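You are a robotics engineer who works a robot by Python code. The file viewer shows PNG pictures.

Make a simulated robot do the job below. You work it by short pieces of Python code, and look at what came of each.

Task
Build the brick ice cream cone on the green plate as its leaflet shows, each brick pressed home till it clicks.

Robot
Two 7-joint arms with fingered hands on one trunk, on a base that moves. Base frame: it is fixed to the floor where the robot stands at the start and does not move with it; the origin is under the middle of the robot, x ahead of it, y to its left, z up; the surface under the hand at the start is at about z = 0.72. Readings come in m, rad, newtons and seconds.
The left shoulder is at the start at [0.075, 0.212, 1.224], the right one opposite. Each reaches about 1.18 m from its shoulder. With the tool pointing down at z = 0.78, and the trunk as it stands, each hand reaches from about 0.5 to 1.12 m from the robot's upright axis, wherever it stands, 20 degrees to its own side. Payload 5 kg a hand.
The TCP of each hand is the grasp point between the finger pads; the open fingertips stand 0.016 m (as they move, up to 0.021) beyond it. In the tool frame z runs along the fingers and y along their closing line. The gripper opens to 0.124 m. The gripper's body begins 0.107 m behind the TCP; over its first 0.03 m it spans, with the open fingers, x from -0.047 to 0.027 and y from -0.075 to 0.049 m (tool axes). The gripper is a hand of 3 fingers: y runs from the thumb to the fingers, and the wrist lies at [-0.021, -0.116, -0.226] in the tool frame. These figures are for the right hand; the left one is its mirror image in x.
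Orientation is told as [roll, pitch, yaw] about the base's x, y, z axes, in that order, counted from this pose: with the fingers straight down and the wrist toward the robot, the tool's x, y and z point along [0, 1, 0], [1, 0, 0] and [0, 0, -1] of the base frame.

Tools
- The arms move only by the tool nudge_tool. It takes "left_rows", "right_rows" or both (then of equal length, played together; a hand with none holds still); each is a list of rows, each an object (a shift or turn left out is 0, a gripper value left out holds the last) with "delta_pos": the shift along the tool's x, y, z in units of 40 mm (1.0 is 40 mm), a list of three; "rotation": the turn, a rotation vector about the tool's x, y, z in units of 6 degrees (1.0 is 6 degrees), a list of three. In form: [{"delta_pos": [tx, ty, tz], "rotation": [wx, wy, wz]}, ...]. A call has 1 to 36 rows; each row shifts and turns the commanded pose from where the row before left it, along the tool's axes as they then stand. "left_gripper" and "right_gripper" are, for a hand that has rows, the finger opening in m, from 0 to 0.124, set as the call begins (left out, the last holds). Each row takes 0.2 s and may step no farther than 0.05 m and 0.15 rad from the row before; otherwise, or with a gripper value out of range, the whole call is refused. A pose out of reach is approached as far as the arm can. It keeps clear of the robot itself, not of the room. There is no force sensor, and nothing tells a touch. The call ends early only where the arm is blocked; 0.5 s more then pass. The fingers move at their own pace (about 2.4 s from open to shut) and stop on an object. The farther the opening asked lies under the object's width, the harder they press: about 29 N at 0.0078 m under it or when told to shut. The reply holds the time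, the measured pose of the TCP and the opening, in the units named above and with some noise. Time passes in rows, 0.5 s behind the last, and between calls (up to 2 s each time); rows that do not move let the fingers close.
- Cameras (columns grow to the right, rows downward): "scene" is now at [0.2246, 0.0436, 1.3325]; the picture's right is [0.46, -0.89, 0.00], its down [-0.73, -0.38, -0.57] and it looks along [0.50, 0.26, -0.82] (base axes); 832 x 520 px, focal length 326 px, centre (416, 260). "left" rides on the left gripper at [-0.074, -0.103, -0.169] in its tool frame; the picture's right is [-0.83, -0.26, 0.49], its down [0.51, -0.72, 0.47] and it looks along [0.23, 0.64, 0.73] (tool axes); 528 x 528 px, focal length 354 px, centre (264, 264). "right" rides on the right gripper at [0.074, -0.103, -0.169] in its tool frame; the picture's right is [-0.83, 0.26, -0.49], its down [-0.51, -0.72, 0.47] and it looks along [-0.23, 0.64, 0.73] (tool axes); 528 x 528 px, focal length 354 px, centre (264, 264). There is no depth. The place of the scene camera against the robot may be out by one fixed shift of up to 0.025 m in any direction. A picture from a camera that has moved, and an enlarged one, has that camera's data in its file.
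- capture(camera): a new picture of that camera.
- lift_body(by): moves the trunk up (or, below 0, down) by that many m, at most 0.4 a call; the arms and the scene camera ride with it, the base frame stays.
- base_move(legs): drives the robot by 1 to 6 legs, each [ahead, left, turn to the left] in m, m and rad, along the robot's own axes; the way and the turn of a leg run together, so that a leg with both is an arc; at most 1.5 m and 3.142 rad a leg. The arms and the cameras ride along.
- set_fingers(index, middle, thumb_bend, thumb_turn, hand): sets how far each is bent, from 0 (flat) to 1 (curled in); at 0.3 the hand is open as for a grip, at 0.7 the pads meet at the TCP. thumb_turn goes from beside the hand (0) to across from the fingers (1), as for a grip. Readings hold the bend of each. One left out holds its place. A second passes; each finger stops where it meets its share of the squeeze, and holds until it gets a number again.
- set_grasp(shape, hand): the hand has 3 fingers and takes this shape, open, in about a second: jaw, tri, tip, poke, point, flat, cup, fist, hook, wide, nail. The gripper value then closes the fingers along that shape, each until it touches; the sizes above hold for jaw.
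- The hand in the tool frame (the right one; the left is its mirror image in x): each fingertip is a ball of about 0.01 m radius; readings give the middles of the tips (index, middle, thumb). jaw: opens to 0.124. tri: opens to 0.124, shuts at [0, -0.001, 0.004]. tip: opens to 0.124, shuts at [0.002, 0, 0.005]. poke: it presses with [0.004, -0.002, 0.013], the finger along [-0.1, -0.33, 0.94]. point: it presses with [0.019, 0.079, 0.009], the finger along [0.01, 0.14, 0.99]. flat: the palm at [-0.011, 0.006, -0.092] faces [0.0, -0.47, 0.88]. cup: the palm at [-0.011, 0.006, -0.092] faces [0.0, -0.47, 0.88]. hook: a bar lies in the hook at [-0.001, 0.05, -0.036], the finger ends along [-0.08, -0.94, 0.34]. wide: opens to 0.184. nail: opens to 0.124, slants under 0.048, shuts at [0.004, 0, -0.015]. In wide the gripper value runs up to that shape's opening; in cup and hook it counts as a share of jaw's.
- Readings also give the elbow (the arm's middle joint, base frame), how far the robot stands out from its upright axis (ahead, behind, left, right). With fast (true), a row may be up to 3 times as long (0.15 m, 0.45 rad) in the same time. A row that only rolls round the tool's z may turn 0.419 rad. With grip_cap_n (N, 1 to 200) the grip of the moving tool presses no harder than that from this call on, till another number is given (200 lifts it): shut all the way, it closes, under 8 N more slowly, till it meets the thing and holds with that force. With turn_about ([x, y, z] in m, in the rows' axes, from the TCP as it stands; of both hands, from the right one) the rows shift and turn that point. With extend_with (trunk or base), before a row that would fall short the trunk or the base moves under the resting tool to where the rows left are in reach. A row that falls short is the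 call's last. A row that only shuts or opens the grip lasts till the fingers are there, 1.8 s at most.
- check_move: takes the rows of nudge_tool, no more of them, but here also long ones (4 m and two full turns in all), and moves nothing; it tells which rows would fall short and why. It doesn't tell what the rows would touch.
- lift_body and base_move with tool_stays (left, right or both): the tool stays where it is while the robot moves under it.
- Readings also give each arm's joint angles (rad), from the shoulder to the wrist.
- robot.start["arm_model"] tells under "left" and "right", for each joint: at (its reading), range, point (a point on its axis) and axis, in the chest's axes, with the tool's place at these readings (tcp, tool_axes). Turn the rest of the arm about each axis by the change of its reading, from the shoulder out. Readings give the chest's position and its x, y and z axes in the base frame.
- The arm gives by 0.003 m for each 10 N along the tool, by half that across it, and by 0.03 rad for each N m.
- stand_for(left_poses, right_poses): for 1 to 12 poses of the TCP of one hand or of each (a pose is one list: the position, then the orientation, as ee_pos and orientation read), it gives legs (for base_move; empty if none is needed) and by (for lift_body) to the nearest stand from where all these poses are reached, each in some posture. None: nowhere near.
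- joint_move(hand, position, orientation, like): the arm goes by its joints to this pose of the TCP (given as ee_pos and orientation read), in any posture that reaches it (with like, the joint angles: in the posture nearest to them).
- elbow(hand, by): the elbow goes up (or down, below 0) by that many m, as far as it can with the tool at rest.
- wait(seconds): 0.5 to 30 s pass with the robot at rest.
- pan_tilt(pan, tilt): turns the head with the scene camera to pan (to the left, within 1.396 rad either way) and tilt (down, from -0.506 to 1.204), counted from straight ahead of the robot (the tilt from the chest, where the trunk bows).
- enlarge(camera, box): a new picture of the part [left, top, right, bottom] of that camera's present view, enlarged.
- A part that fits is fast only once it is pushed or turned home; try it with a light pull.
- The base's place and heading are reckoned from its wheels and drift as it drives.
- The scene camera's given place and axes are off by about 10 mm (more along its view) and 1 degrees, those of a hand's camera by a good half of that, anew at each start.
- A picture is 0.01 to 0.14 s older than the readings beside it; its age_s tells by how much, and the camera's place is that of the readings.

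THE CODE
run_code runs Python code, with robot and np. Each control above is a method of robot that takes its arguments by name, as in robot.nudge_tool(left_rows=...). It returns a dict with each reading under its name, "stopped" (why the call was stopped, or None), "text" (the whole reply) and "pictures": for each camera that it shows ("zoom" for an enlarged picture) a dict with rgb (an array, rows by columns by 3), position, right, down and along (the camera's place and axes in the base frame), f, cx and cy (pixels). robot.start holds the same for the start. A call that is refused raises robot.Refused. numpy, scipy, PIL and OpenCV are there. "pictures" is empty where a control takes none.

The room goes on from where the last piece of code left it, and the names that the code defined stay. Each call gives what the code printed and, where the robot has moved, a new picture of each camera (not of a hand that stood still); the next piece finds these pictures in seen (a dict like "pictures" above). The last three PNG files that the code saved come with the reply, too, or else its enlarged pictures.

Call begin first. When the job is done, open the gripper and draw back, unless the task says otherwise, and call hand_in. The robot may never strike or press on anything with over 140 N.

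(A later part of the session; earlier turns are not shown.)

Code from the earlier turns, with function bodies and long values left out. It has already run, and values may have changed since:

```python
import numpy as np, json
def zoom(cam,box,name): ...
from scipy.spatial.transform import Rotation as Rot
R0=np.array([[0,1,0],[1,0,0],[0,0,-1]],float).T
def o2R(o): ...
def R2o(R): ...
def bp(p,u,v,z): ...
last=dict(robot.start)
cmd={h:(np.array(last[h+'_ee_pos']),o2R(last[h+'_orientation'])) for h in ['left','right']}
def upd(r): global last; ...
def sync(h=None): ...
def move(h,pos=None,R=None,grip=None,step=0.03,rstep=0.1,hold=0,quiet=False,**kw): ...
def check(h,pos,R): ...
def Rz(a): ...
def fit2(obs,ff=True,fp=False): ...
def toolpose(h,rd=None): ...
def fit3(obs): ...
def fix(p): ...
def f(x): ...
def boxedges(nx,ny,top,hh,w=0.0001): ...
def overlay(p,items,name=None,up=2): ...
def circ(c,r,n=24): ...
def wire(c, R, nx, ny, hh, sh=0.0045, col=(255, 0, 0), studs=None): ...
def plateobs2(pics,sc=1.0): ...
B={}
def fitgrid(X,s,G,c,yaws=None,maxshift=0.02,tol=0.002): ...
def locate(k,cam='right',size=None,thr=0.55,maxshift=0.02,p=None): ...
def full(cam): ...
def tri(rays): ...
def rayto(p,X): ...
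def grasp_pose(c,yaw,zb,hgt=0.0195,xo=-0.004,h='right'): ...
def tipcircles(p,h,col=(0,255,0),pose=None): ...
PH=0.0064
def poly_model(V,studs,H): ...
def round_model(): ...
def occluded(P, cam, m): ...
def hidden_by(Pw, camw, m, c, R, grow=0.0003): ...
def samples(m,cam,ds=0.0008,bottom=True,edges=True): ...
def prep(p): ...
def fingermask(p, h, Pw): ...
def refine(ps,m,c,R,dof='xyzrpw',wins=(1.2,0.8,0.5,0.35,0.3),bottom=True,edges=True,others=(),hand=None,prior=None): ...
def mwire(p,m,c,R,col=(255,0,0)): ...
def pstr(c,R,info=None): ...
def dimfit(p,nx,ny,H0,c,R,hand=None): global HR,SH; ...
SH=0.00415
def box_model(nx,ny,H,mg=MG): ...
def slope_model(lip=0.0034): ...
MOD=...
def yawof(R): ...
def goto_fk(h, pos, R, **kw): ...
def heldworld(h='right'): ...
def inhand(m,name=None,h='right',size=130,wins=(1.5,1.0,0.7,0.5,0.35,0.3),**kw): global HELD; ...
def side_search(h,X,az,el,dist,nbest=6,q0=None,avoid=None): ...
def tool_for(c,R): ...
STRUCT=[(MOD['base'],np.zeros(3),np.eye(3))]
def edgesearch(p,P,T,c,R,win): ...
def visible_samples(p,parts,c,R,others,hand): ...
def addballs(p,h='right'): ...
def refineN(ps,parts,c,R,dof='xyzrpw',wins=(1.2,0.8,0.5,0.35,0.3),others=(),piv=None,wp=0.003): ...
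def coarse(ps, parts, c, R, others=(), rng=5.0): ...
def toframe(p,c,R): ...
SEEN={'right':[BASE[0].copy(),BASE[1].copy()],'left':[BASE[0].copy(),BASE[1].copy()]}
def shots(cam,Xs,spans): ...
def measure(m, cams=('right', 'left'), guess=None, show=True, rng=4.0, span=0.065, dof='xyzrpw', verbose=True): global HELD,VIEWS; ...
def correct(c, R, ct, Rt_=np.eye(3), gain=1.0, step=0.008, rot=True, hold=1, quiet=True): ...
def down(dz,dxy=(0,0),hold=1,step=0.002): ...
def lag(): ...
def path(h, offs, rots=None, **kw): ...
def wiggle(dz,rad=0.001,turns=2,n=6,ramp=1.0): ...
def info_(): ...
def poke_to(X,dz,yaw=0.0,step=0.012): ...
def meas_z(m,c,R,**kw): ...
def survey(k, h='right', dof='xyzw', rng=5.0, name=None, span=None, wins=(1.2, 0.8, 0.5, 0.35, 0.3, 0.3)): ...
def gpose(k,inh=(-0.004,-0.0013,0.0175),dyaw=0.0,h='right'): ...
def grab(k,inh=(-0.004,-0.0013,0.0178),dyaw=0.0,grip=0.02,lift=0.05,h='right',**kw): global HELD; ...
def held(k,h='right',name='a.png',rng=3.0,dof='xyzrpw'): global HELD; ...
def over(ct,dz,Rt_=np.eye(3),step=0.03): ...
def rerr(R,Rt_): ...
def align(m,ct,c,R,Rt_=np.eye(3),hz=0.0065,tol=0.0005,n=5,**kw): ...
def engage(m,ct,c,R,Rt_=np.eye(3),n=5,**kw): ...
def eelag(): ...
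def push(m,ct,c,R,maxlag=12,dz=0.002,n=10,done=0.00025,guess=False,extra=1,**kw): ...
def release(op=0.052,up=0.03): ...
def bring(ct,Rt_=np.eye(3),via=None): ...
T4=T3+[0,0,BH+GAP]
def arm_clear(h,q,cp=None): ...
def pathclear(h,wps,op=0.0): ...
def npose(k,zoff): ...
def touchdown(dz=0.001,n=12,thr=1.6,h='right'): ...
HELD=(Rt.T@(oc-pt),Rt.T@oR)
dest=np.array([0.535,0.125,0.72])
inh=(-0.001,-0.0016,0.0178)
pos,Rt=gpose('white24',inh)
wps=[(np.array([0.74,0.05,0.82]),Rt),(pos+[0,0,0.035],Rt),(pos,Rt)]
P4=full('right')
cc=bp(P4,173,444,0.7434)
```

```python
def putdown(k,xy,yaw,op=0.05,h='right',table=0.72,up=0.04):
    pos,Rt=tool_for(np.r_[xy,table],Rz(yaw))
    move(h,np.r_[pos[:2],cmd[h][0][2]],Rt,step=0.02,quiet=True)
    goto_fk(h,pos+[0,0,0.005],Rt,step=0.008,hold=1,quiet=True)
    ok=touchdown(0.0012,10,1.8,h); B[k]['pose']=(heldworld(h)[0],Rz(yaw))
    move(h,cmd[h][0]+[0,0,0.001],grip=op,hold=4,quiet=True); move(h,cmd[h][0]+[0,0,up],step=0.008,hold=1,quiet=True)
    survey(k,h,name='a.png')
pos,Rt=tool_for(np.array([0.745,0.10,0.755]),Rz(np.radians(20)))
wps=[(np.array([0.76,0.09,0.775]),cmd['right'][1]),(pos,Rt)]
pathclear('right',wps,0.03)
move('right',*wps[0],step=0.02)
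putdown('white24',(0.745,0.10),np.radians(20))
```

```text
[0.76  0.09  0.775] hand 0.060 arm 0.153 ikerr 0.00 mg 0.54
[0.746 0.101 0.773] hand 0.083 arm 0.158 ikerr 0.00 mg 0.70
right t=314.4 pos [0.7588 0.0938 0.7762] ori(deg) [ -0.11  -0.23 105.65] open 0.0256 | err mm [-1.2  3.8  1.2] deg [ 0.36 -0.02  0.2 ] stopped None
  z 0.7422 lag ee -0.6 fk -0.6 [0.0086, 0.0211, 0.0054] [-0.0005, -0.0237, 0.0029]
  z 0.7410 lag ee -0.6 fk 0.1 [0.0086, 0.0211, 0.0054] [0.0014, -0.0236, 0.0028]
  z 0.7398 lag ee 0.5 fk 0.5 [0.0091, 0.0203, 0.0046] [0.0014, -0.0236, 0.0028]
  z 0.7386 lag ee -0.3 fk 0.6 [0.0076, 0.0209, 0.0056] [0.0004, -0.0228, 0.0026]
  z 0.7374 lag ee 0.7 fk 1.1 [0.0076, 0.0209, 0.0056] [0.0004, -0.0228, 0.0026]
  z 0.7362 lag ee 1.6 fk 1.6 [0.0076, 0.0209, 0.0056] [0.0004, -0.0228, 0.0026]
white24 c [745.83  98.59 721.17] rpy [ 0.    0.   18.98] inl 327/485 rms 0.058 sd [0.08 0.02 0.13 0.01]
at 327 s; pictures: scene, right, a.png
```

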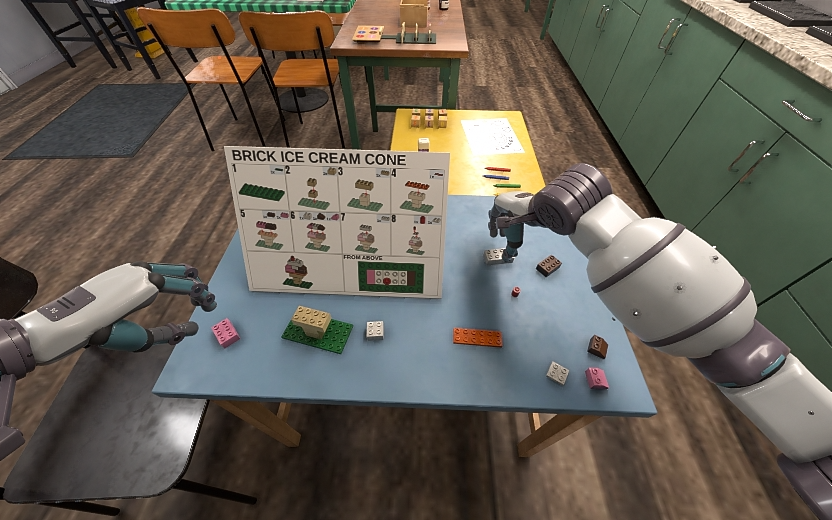

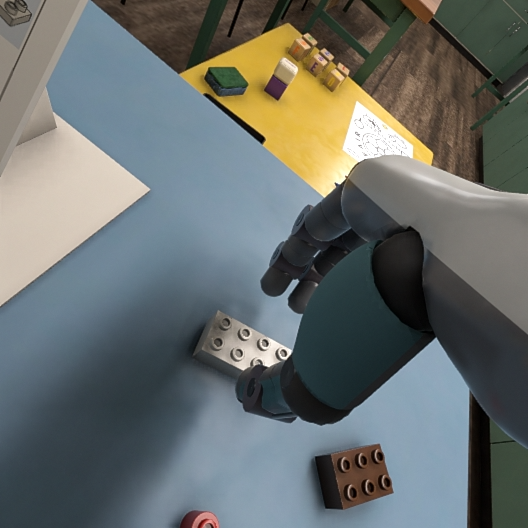

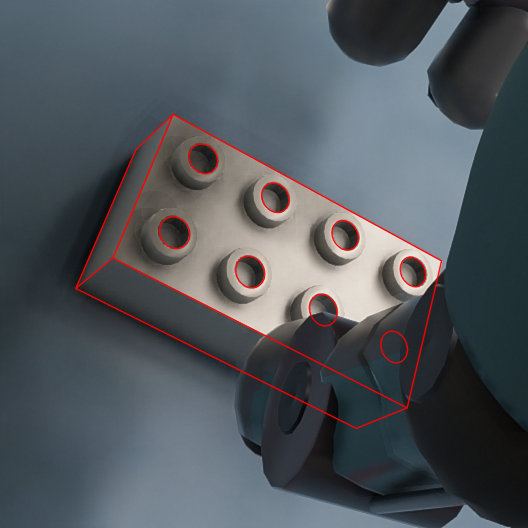

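```python
move('right',cmd['right'][0]+[0,0,0.04],quiet=True); move('right',[0.64,0.0,0.85],[0,0,15])
r=upd(robot.lift_body(by=0.08)); print(r['stopped'],r['left_ee_pos'],r['right_ee_pos'])
r=upd(robot.base_move(legs=[[-0.12,0.15,0]])); print(r['stopped']); upd(robot.wait(seconds=1.5)); sync(); print(last['text'])
```

```text
right t=329.0 pos [0.6367 0.0019 0.8504] ori(deg) [ 0.29 -0.52 14.95] open 0.0508 | err mm [-3.3  1.9  0.4] deg [ 0.41 -0.42 -0.04] stopped None
None [0.3971, 0.5674, 0.9699] [0.637, 0.0023, 0.9288]
None
time: 334.1
left_ee_pos: [0.277, 0.7186, 0.9709]
left_orientation: [-0.039, -0.419, -0.25]
left_opening: 0.0209
left_shape: jaw
left_bend: [0.64, 0.64, 0.63, 1.0]
left_fingertips: [[-0.0082, 0.0202, 0.0048], [0.0142, 0.0198, 0.0035], [-0.0002, -0.0215, 0.0048]]
left_joint angles: [-0.553, 0.785, 0.702, 2.475, 1.014, -0.642, 0.038]
left_elbow: [-0.3376, 0.8906, 1.0856]
right_ee_pos: [0.5157, 0.1541, 0.928]
right_orientation: [0.0, -0.002, 0.26]
right_opening: 0.0508
right_shape: jaw
right_bend: [0.53, 0.54, 0.53, 1.0]
right_fingertips: [[0.008, 0.035, 0.0051], [-0.0161, 0.034, 0.005], [0.0008, -0.0363, 0.0028]]
right_joint angles: [0.89, 0.707, -0.593, 2.07, 0.616, -1.435, 0.532]
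right_elbow: [0.1129, -0.1829, 0.9933]
trunk travel left (down, up): [-0.492, 0.071]
robot x, y, heading: [-0.1543, 0.3262, 0.001]
stands out: [0.754, 0.26, 0.657, 0.602]
chest position: [-0.1193, 0.3235, 1.3108]
chest axes: [[0.9357, -0.0035, -0.3527], [0.0037, 1.0, 0.0], [0.3527, -0.0013, 0.9358]]
head pan, tilt: [0.202, 0.901]
at 334 s; pictures: scene, right, left
```

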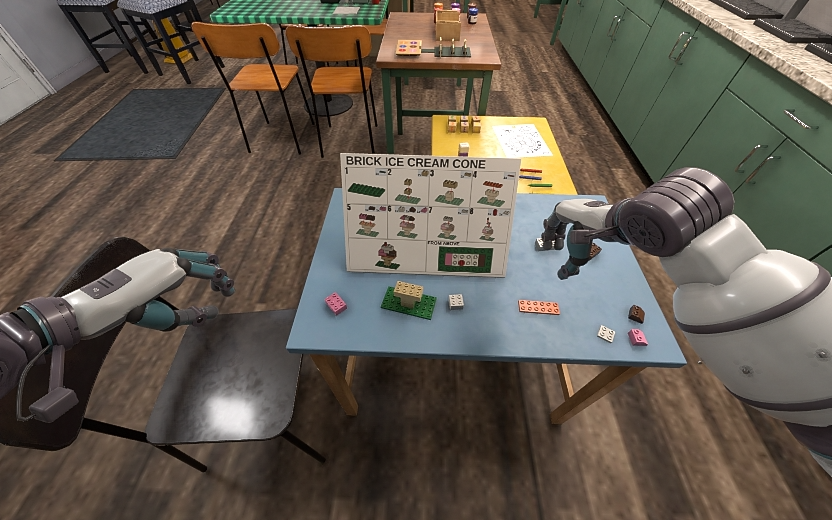

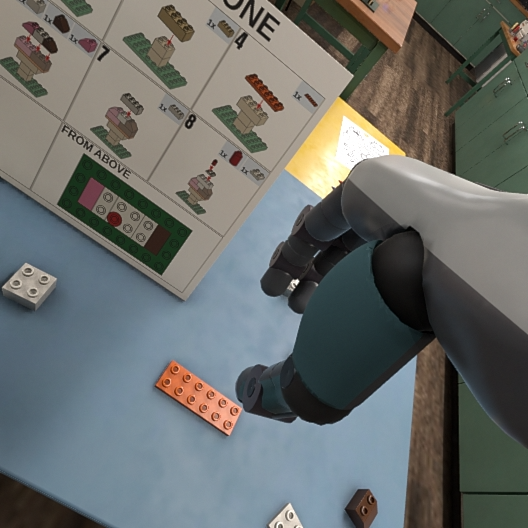

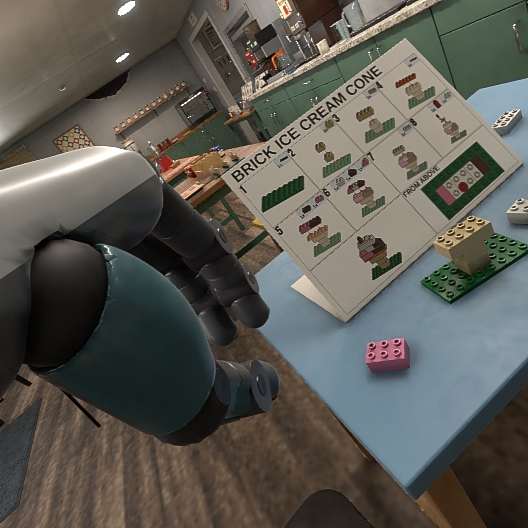

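```python
move('left',[0.38,0.69,0.92],[0,-30,-35],quiet=True)
move('left',[0.455,0.64,0.85],[0,-40,-50],hold=1); print(last['left_elbow'])
move('right',[0.47,0.37,0.86],[0,0,-4],hold=1)
def refind(cam,rng=10,name=None):
    c0,R0_=SEEN[cam]; top=STRUCT[-1][1][2]
    ps=shots(cam,[c0+[0,0,top*0.6],c0+[0,0,top]],[max(0.17,top*1.2+0.08),0.11])
    c1=coarse(ps,STRUCT,c0,R0_,(),rng); c1,R1,info=refineN(ps,STRUCT,c1,R0_,wins=(2,1.4,1.0,0.7,0.5,0.35,0.3,0.3)); SEEN[cam]=[c1,R1]; print(cam,pstr(c1,R1,info))
    if name: overlay(ps[0],[mwire(ps[0],m_,c1+R1@ci,R1@Ri) for m_,ci,Ri in STRUCT],name,up=1)
refind('right',name='a.png'); refind('left',name='b.png')
```

```text
left t=337.6 pos [0.4587 0.6387 0.8505] ori(deg) [  0.11 -39.99 -50.02] open 0.0209 | err mm [ 3.7 -1.3  0.5] deg [ 0.06 -0.06  0.05] stopped None
[-0.1148, 0.8952, 0.9846]
right t=340.3 pos [0.4711 0.3688 0.8606] ori(deg) [ 0.06  0.11 -3.61] open 0.0508 | err mm [ 1.1 -1.2  0.6] deg [0.06 0.11 0.39] stopped None
right c [482.79 445.27 719.48] rpy [-0.56 -0.38 -4.5 ] inl 2459/3200 rms 0.068 sd [0.02 0.01 0.04 0.   0.   0.  ]
left c [481.08 446.92 721.94] rpy [-0.32 -0.43 -3.81] inl 1903/3091 rms 0.076 sd [0.04 0.05 0.03 0.01 0.01 0.01]
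at 340 s; pictures: scene, right, left, a.png, b.png
```

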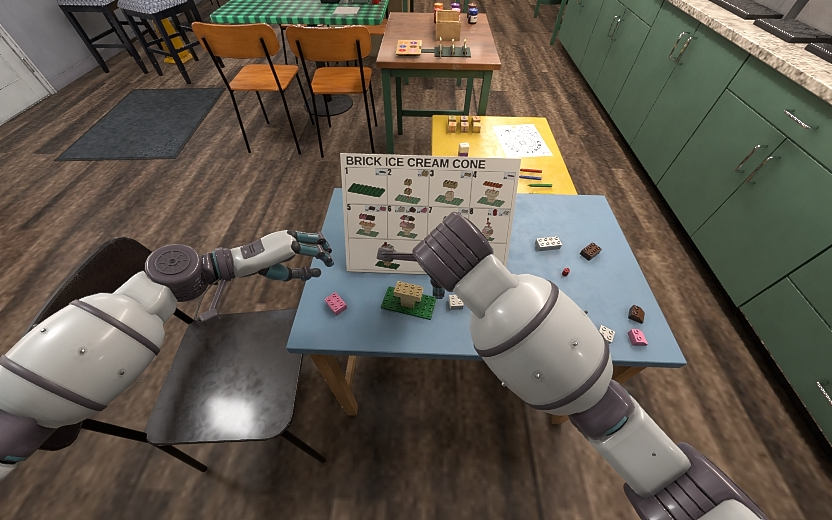

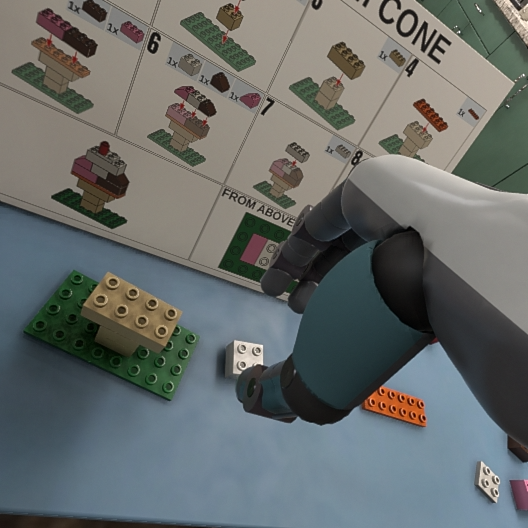

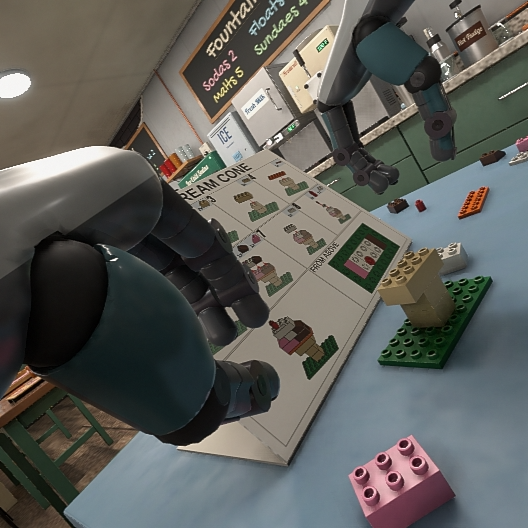

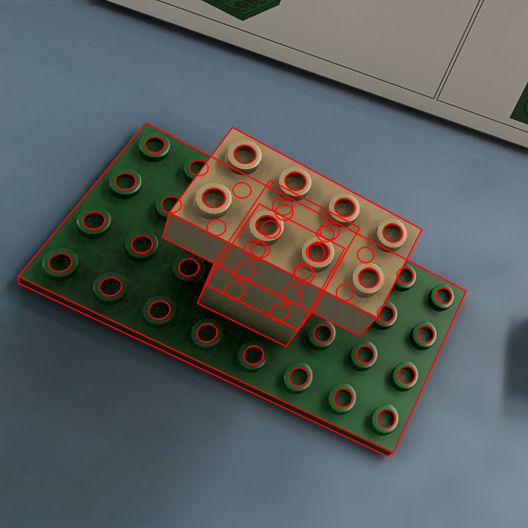

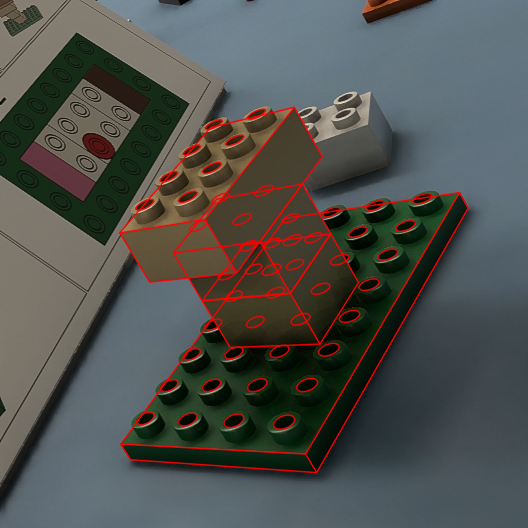

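```python
NAIL=np.array([0.0027,-0.0016,0.0])
def nailgrab(k,first_rng=8):
    global HELD
    c,R=B[k]['pose']; pos,Rt=npose(k,0.07)
    move('right',np.r_[pos[:2],max(pos[2],cmd['right'][0][2])],Rt,quiet=True); move('right',pos,Rt,quiet=True)
    upd(robot.set_grasp(shape='nail',hand='right')); move('right',grip=0.042,hold=4,quiet=True)
    goto_fk('right',*npose(k,0.022),step=0.012,hold=1,quiet=True); survey(k,rng=first_rng)
    goto_fk('right',*npose(k,0.005),step=0.005,hold=1,quiet=True); survey(k,rng=3)
    goto_fk('right',*npose(k,-0.0015),step=0.003,hold=1,quiet=True)
    for i in range(6):
        oc,oR=survey(k,rng=3); pt,Rt=toolpose('right'); v=Rt.T@(oc-pt); print('   in tool',(v*1000).round(1),round(eelag(),1))
        d=Rt@np.array([v[0]-NAIL[0],v[1]-NAIL[1],0])
        if v[2]<-0.0047 and eelag()>0.8: break
        move('right',cmd['right'][0]+d*(0.7 if v[2]>-0.0042 else 0)-[0,0,0.0012],hold=1,quiet=True)
    HELD=(v,Rt.T@oR)
    move('right',grip=0.0,hold=4,grip_cap_n=5,quiet=True); print(last['right_fingertips']); held(k,name='b.png',rng=4)
    move('right',cmd['right'][0]+[0,0,0.032],step=0.008,hold=1,quiet=True); print(last['right_fingertips']); held(k,rng=4)
nailgrab('orange')
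```

```text
orange c [528.15 131.6  721.22] rpy [0.   0.   5.86] inl 343/466 rms 0.075 sd [0.1  0.04 0.18 0.02]
orange c [528.59 130.46 720.88] rpy [0.   0.   5.87] inl 346/460 rms 0.076 sd [0.11 0.03 0.16 0.02]
orange c [528.66 129.72 720.61] rpy [0.   0.   5.86] inl 346/462 rms 0.079 sd [0.15 0.04 0.2  0.02]
   in tool [ 3.2 -1.1 -1.6] 1.1
orange c [528.49 130.97 720.53] rpy [0.   0.   5.82] inl 346/453 rms 0.079 sd [0.14 0.04 0.2  0.02]
   in tool [ 2.3 -1.4 -2.7] 1.5
orange c [529.19 130.62 721.21] rpy [0.  0.  5.9] inl 316/453 rms 0.076 sd [0.14 0.04 0.2  0.02]
   in tool [ 2.6 -2.  -3.7] 1.7
orange c [527.48 130.72 720.59] rpy [0.   0.   5.99] inl 323/451 rms 0.074 sd [0.1  0.04 0.15 0.02]
   in tool [ 2.6 -2.2 -4.6] 2.4
orange c [528.29 130.23 720.78] rpy [0.   0.   5.98] inl 324/448 rms 0.080 sd [0.11 0.04 0.16 0.02]
   in tool [ 2.7 -2.3 -5.1] 3.1
[[0.0047, 0.0208, -0.015], [-0.0131, -0.0038, -0.068], [0.0028, -0.024, -0.0168]]
in hand c [ 2.73 -1.84 -5.01] rpy [-0.49 -0.35  0.36] inl 347/415 rms 0.069 sd [0.13 0.05 0.17 0.05 0.05 0.03]
[[0.0047, 0.0208, -0.015], [-0.0131, -0.003, -0.0687], [0.0028, -0.024, -0.0168]]
in hand c [ 5.38 -8.24 -7.65] rpy [-3.14  3.39 -0.1 ] inl 107/411 rms 0.077 sd [0.26 0.1  0.4  0.15 0.16 0.07]
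at 357 s; pictures: scene, right, b.png, a.png
```

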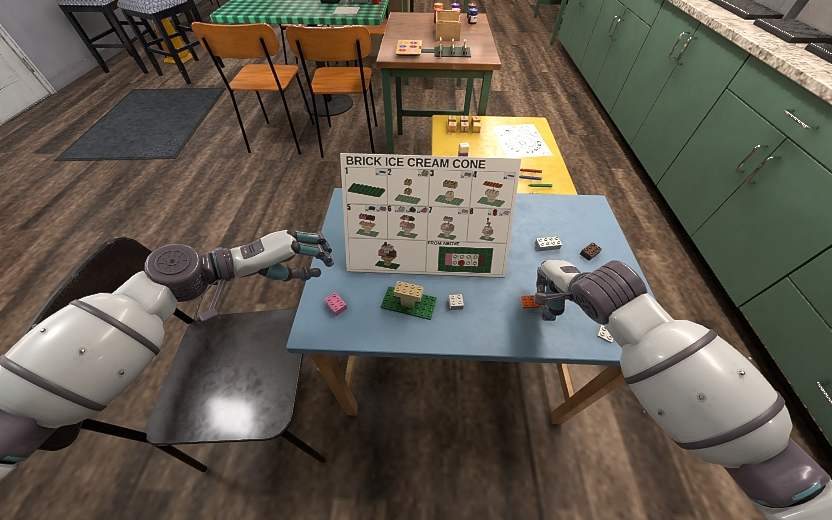

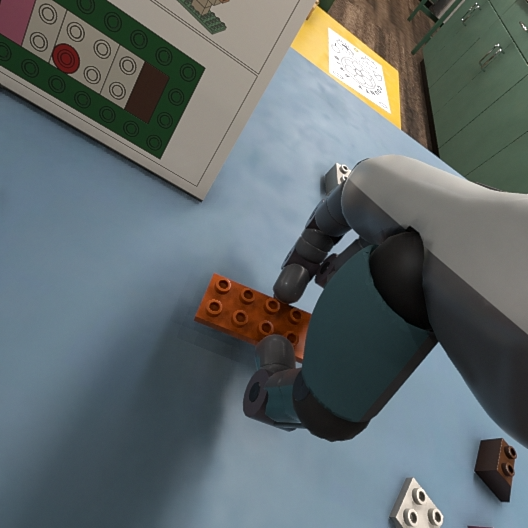

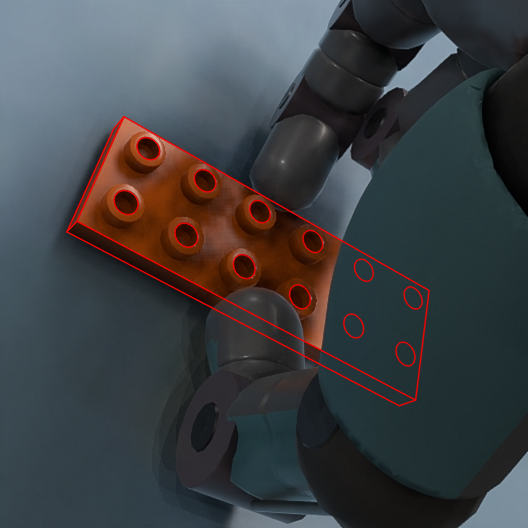

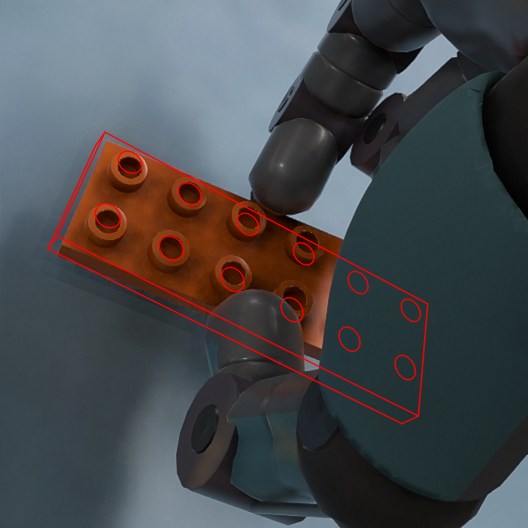

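```python
def held_multi(k,base,rolls=(0,-5,-10,-15,5,10),name='a.png'):
    global HELD
    m=B[k]['m']; parts=[(m,np.zeros(3),np.eye(3))]; pt,Rt=toolpose('right'); best=None
    p=shots('right',[pt+Rt@base],[np.ptp(m['V'][:,1])+0.035])[0]
    for ro in rolls:
        R=Rt@R0.T@Rot.from_euler('x',ro,degrees=True).as_matrix(); c=pt+Rt@base
        c=coarse([p],parts,c,R,(),3); c,R,info=refineN([p],parts,c,R,wins=(1.2,0.8,0.5,0.35,0.3,0.3))
        if best is None or info['inl']>best[2]['inl']: best=(c,R,info)
    c,R,info=best; overlay(p,[mwire(p,m,c,R)],name,up=1); c=p['position']+(c-p['position'])*0.993
    HELD=(Rt.T@(c-pt),Rt.T@R); print('in hand',pstr(HELD[0],R0@HELD[1],info))
held_multi('orange',np.array([0.002,-0.0018,-0.0035]))
upd(robot.wait(seconds=2)); held('orange',rng=2)
p=zoom('scene',[490,265,600,345],'c.png')
```

```text
in hand c [ 2.02 -2.06 -3.39] rpy [-10.91  -0.43   1.11] inl 307/395 rms 0.065 sd [0.11 0.03 0.16 0.06 0.05 0.03]
in hand c [ 2.   -1.99 -3.33] rpy [-10.92  -0.47   1.13] inl 311/396 rms 0.066 sd [0.1  0.04 0.15 0.06 0.05 0.03]
at 359 s; pictures: scene, a.png, c.png
```

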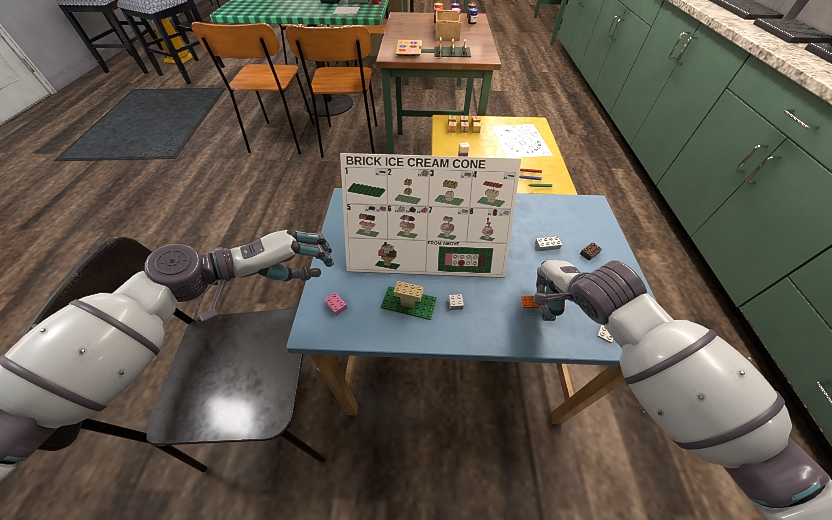

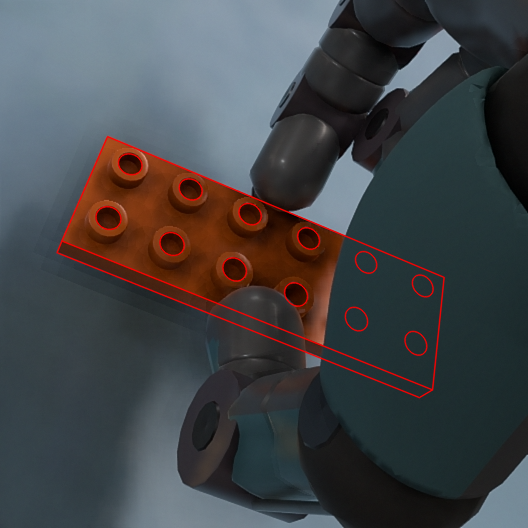

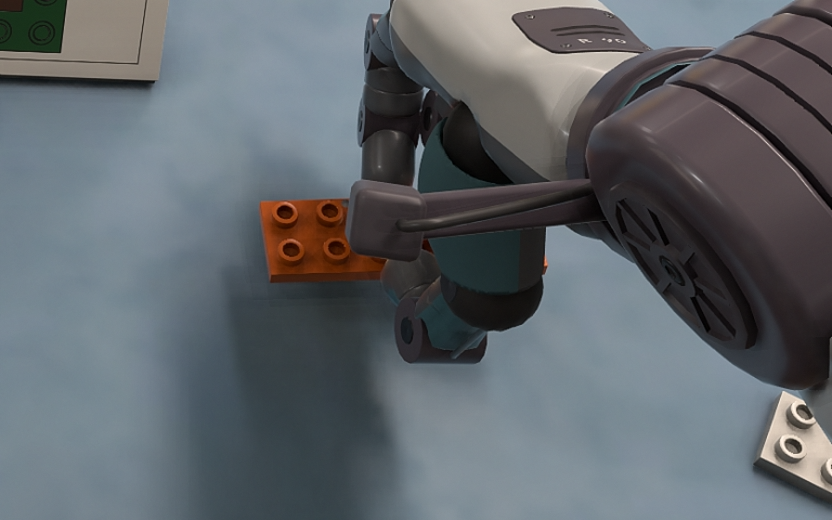

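```python
m=MOD['p26']
pos,Rt=over(T4,0.022); print(np.degrees(R2o(Rt)))
move('right',cmd['right'][0]+[0,0,0.02],Rz(yawof(heldworld()[1]))@HELD[1].T,step=0.01,rstep=0.04,hold=1); held('orange',rng=2)
pos,Rt=over(T4,0.025)
pathclear('right',[(np.array([0.48,0.22,pos[2]]),Rt),(pos,Rt)],0.03)
move('right',[0.48,0.22,pos[2]],Rt,step=0.012,quiet=True); held('orange',rng=2)
pos,Rt=over(T4,0.025); goto_fk('right',pos,Rt,step=0.012,hold=1); held('orange',rng=2)
c,R=measure(m,rng=6,span=0.11)
```

```text
[10.35180562  0.28913823 -5.52638591]
right t=360.5 pos [0.5318 0.127  0.7657] ori(deg) [10.94  0.63  5.9 ] open 0.0239 | err mm [ 1.3 -3.2  1.4] deg [ 0.04 -0.04  0.03] stopped None
in hand c [ 2.26 -2.07 -2.83] rpy [-11.59  -0.55  -1.48] inl 290/394 rms 0.058 sd [0.08 0.01 0.13 0.05 0.04 0.03]
[0.48  0.22  0.806] hand 0.086 arm 0.280 ikerr 0.00 mg 0.48
[0.484 0.444 0.806] hand 0.085 arm 0.280 ikerr 0.00 mg 0.49
in hand c [ 2.23 -1.95 -2.67] rpy [-12.    -0.62  -1.42] inl 307/395 rms 0.071 sd [0.1  0.02 0.16 0.06 0.07 0.04]
right t=367.2 pos [0.4865 0.4442 0.8057] ori(deg) [11.23 -0.17 -2.98] open 0.0245 | err mm [ 1.8 -1.4  2.5] deg [-0.1   0.04  0.27] stopped None
in hand c [ 1.97 -2.18 -2.84] rpy [-12.74  -1.61   0.54] inl 320/400 rms 0.070 sd [0.11 0.03 0.17 0.08 0.08 0.04]
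  right build c [479.94 446.63 719.81] rpy [-0.6  -0.18 -4.53] inl 1104/1965 rms 0.069 sd [0.04 0.03 0.08 0.01 0.01 0.01]
  left build c [479.97 446.73 721.67] rpy [-0.22 -0.35 -3.74] inl 1365/2260 rms 0.078 sd [0.05 0.06 0.04 0.01 0.01 0.01]
  piece c [ 4.6  -2.65 88.27] rpy [-0.91 -1.7   1.68] inl 593/863 rms 0.072 sd [0.03 0.02 0.02 0.01 0.03 0.02]
  in hand c [ 1.65 -1.81 -2.2 ] rpy [-12.6   -1.6    0.53]
at 367 s; pictures: scene, right, a.png
```

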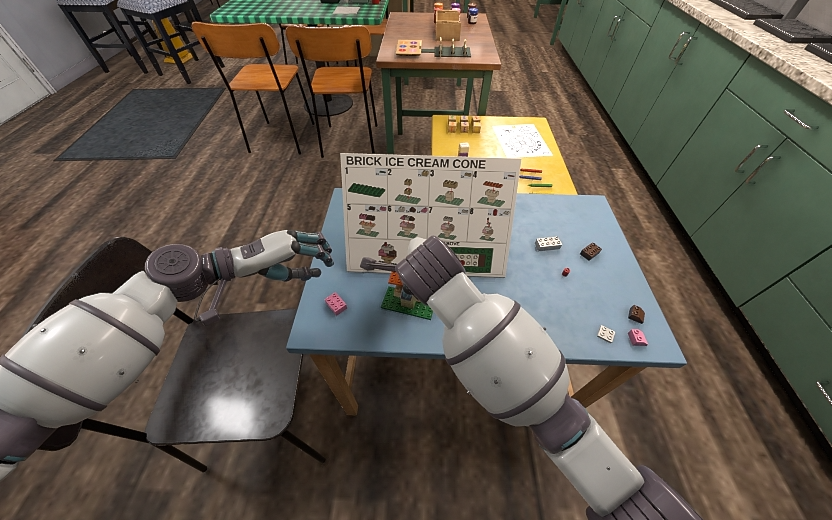

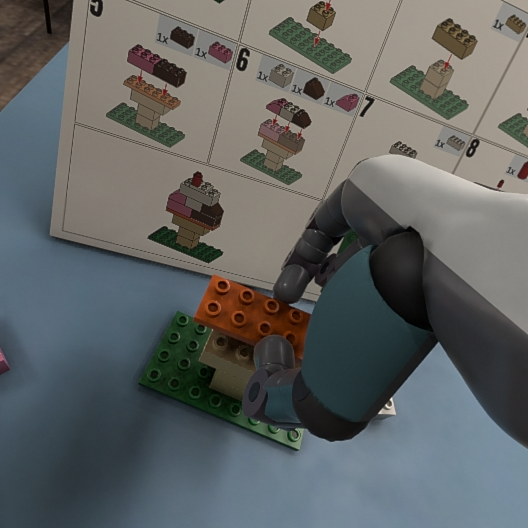

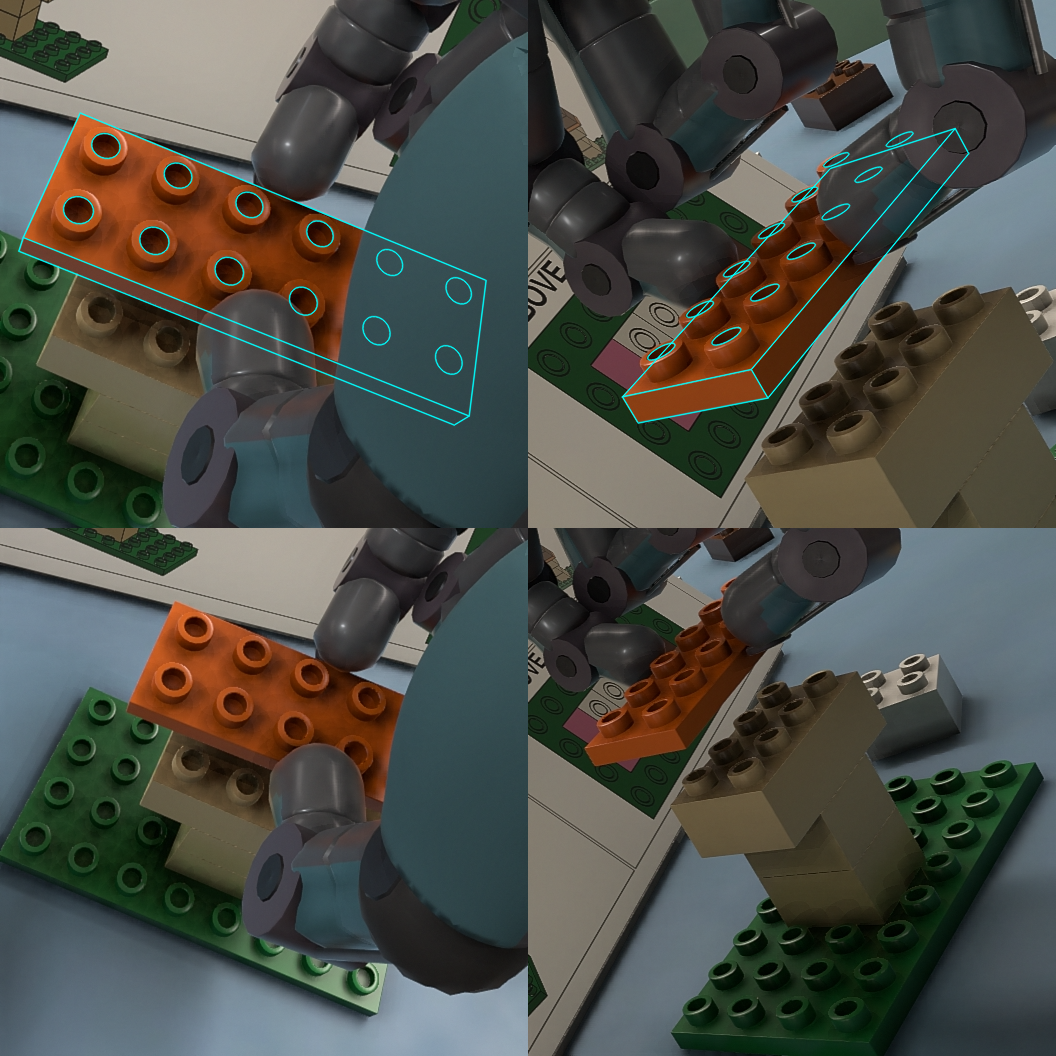

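```python
c,R=align(m,T4,c,R,span=0.11,n=4,tol=0.0006); print((HELD[0]*1000).round(2),last['right_opening'])
```

```text
piece c [-1.19e+00 -5.00e-02  7.40e+01] rpy [ 0.19 -0.28 -0.33] inl 548/848 rms 0.070 sd [0.03 0.02 0.03 0.02 0.04 0.02]
  piece c [ 0.16 -0.45 70.1 ] rpy [ 0.08  0.17 -0.33] inl 571/850 rms 0.074 sd [0.03 0.02 0.03 0.02 0.04 0.02]
[ 1.72 -1.9  -2.3 ] 0.0245
at 369 s; pictures: scene, right, a.png
```

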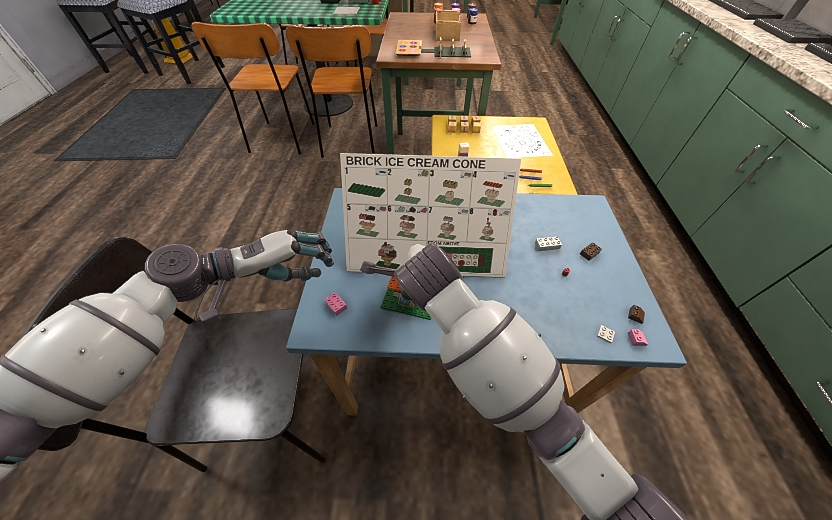

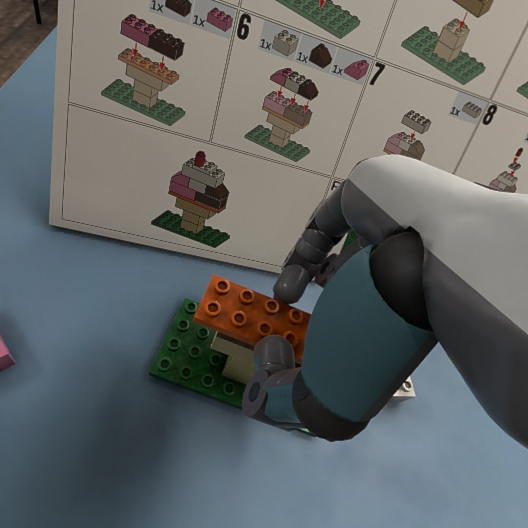

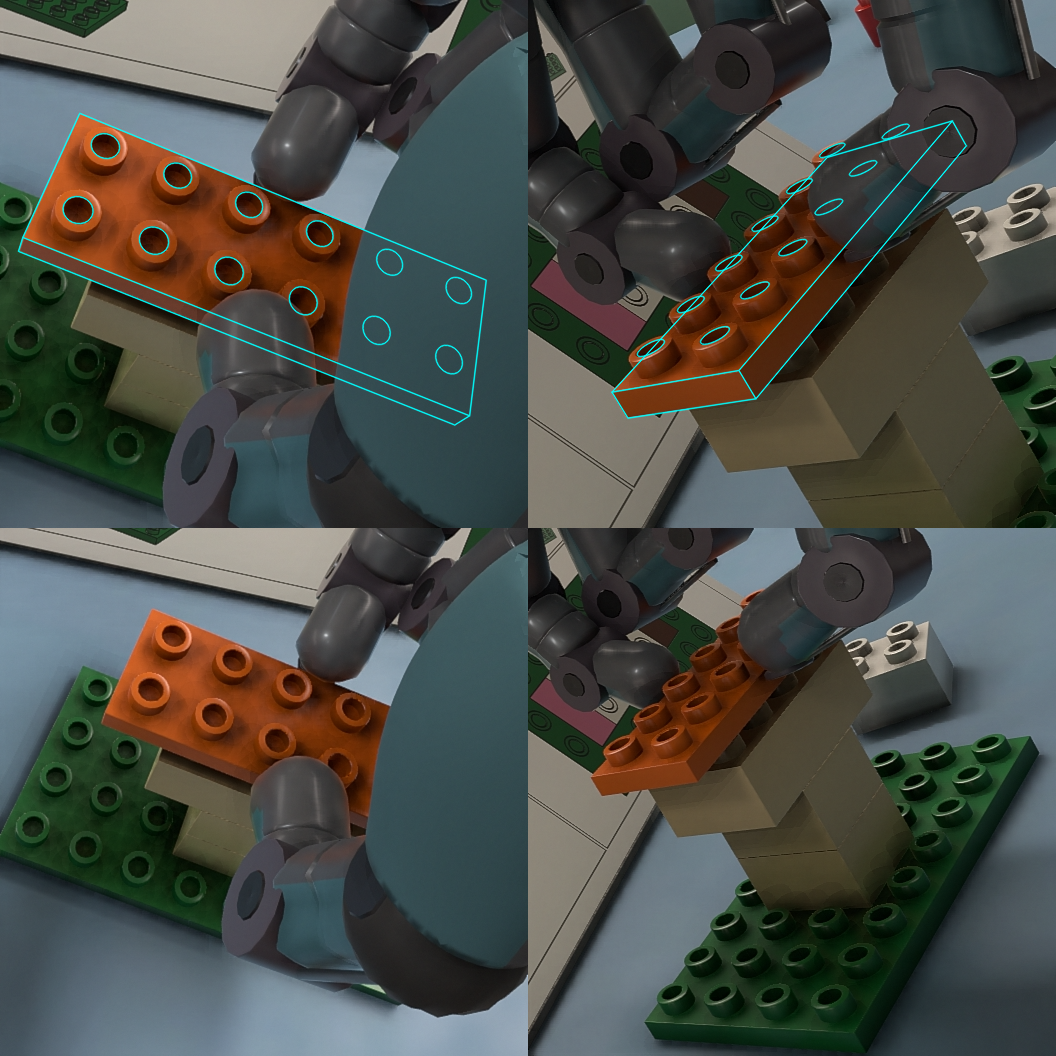

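```python
c,R=engage(m,T4,c,R,span=0.11,n=4); print((HELD[0]*1000).round(2),last['right_opening'],T4)
```

```text
lag [-0.13 -1.22  3.3 ]
  piece c [-0.23 -0.19 68.08] rpy [-0.62  0.22 -0.09] inl 522/854 rms 0.076 sd [0.04 0.02 0.03 0.02 0.05 0.02]
engaged
[ 1.7  -2.01 -2.45] 0.0245 [0.     0.     0.0644]
at 370 s; pictures: scene, a.png
```

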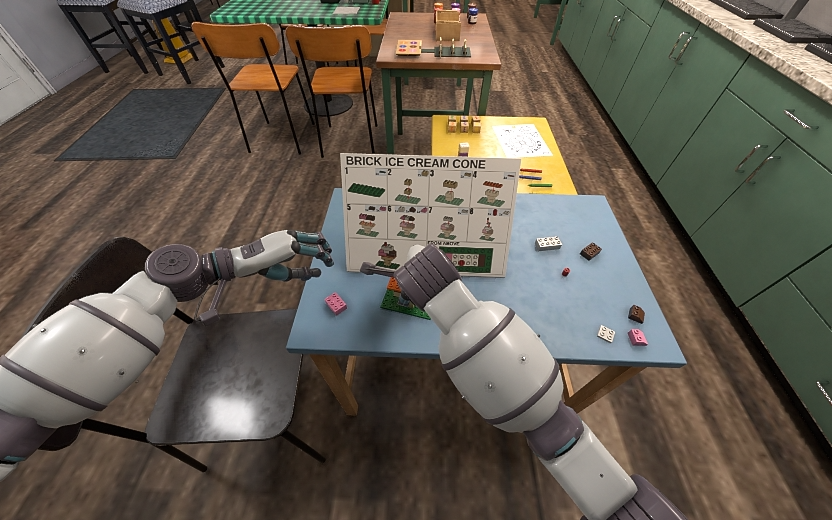

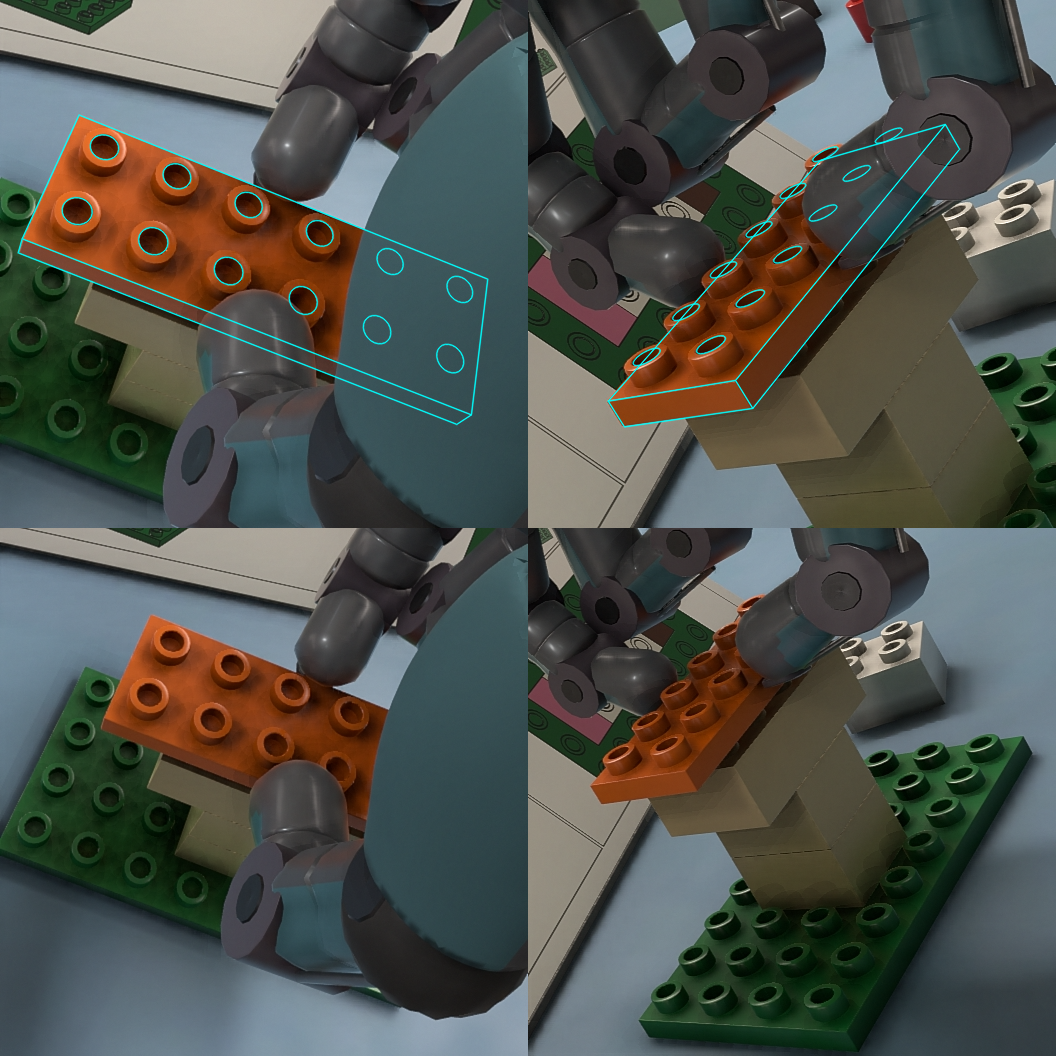

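```python
down(0.002); print(eelag()); c,R=measure(m,span=0.11,verbose=False); print((HELD[0]*1000).round(2))
down(-0.001)
move('right',grip=0.046,hold=4,quiet=True); c,R=measure(m,guess=(c,R),span=0.11,verbose=False)
down(-0.04,step=0.008); c,R=measure(m,guess=(c,R),span=0.11,verbose=False)
```

```text
3.8350512548304128
  piece c [-6.000e-02 -1.600e-01  6.766e+01] rpy [ 0.19 -0.38  0.  ] inl 519/853 rms 0.070 sd [0.03 0.02 0.03 0.02 0.03 0.02]
[ 1.86 -1.9  -2.68]
  piece c [-3.000e-02 -1.000e-01  6.763e+01] rpy [ 0.17 -0.3   0.04] inl 592/947 rms 0.074 sd [0.03 0.02 0.02 0.01 0.04 0.02]
  piece c [ 3.000e-02 -2.200e-01  6.759e+01] rpy [ 0.21 -0.33  0.12] inl 685/1070 rms 0.070 sd [0.02 0.02 0.02 0.01 0.02 0.01]
at 375 s; pictures: scene, right, a.png
```

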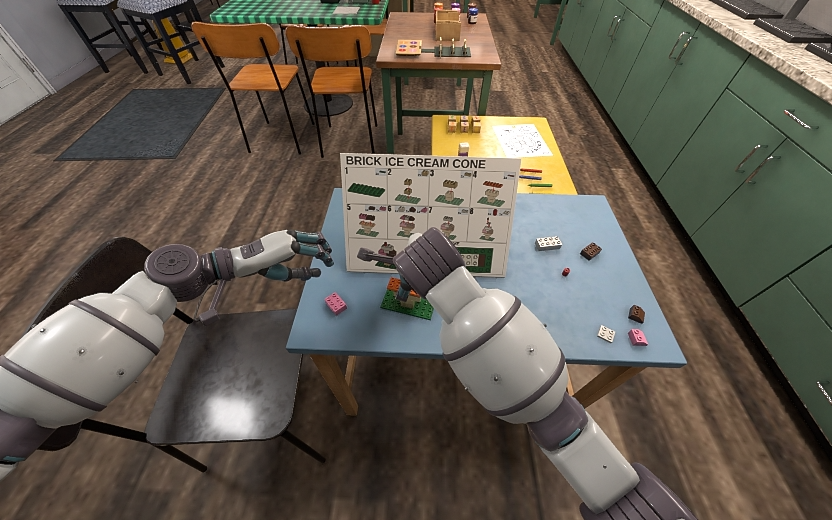

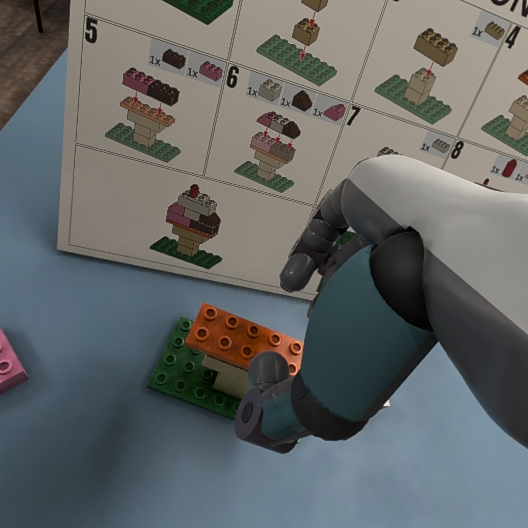

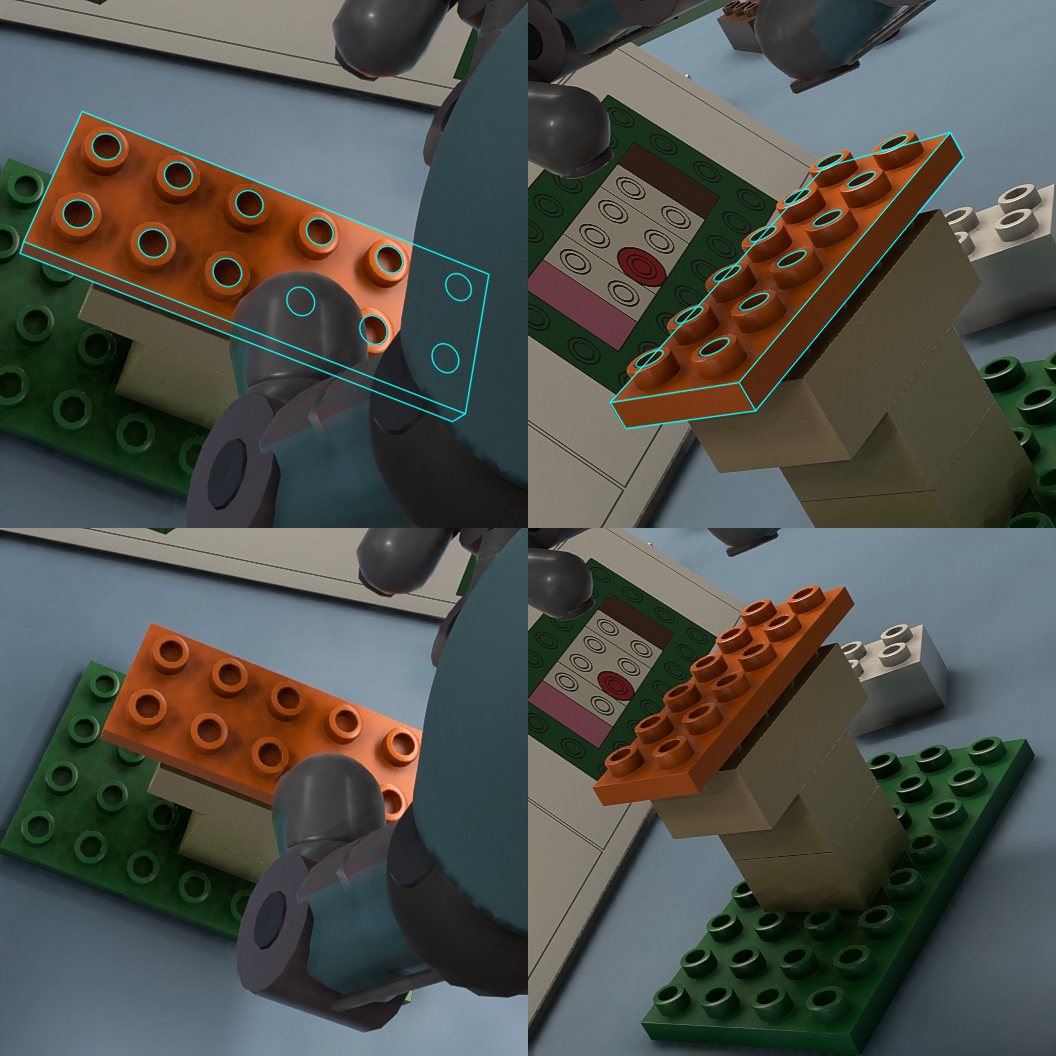

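```python
POKE=np.array([0.0050,0.0015,0.0135])
def topoke():
    down(-0.015,step=0.01); move('right',R=o2R([0,0,yawof(SEEN['right'][1])]),quiet=True)
    upd(robot.set_grasp(shape='poke',hand='right')); upd(robot.wait(seconds=1.0)); print(last['right_fingertips'][0])
def tipoff(X):
    c0,Rb=SEEN['right']; pt,Rt=toolpose('right'); return (pt+Rt@POKE-c0)@Rb-X
def poke_on(m,c,R,X,span=0.11):
    X=np.array(X,float)
    poke_to(X,0.010); c,R=measure(m,guess=(c,R),span=span,verbose=False,show=False)
    poke_to(X,0.002,step=0.003); c,R=measure(m,guess=(c,R),span=span,verbose=False,show=False); e=tipoff(X); print('tip off',(e*1000).round(1))
    down(e[2]+0.0005,-e[:2]*0.8); c,R=measure(m,guess=(c,R),span=span,verbose=False); e=tipoff(X); print('tip off',(e*1000).round(1))
    return c,R
def lat(): return ((np.array(last['right_ee_pos'])-cmd['right'][0])*1000).round(1)
topoke()
c,R=poke_on(m,c,R,c+[0,0,PH+SH]); print(lat())
```

```text
[0.0052, -0.0005, 0.0045]
  piece c [-5.000e-02  1.300e-01  6.773e+01] rpy [ 0.19 -0.38  0.16] inl 859/1249 rms 0.076 sd [0.02 0.02 0.02 0.01 0.03 0.01]
  piece c [-3.000e-02  7.000e-02  6.771e+01] rpy [ 0.21 -0.31  0.14] inl 733/1144 rms 0.074 sd [0.02 0.02 0.02 0.01 0.03 0.02]
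tip off [0.4 0.8 2. ]
  piece c [-4.00e-02  1.20e-01  6.77e+01] rpy [ 0.23 -0.29  0.17] inl 727/1140 rms 0.077 sd [0.03 0.02 0.02 0.01 0.03 0.02]
tip off [ 0.7  0.  -0.5]
[ 0.7 -2.3  0.2]
at 382 s; pictures: scene, right, a.png
```

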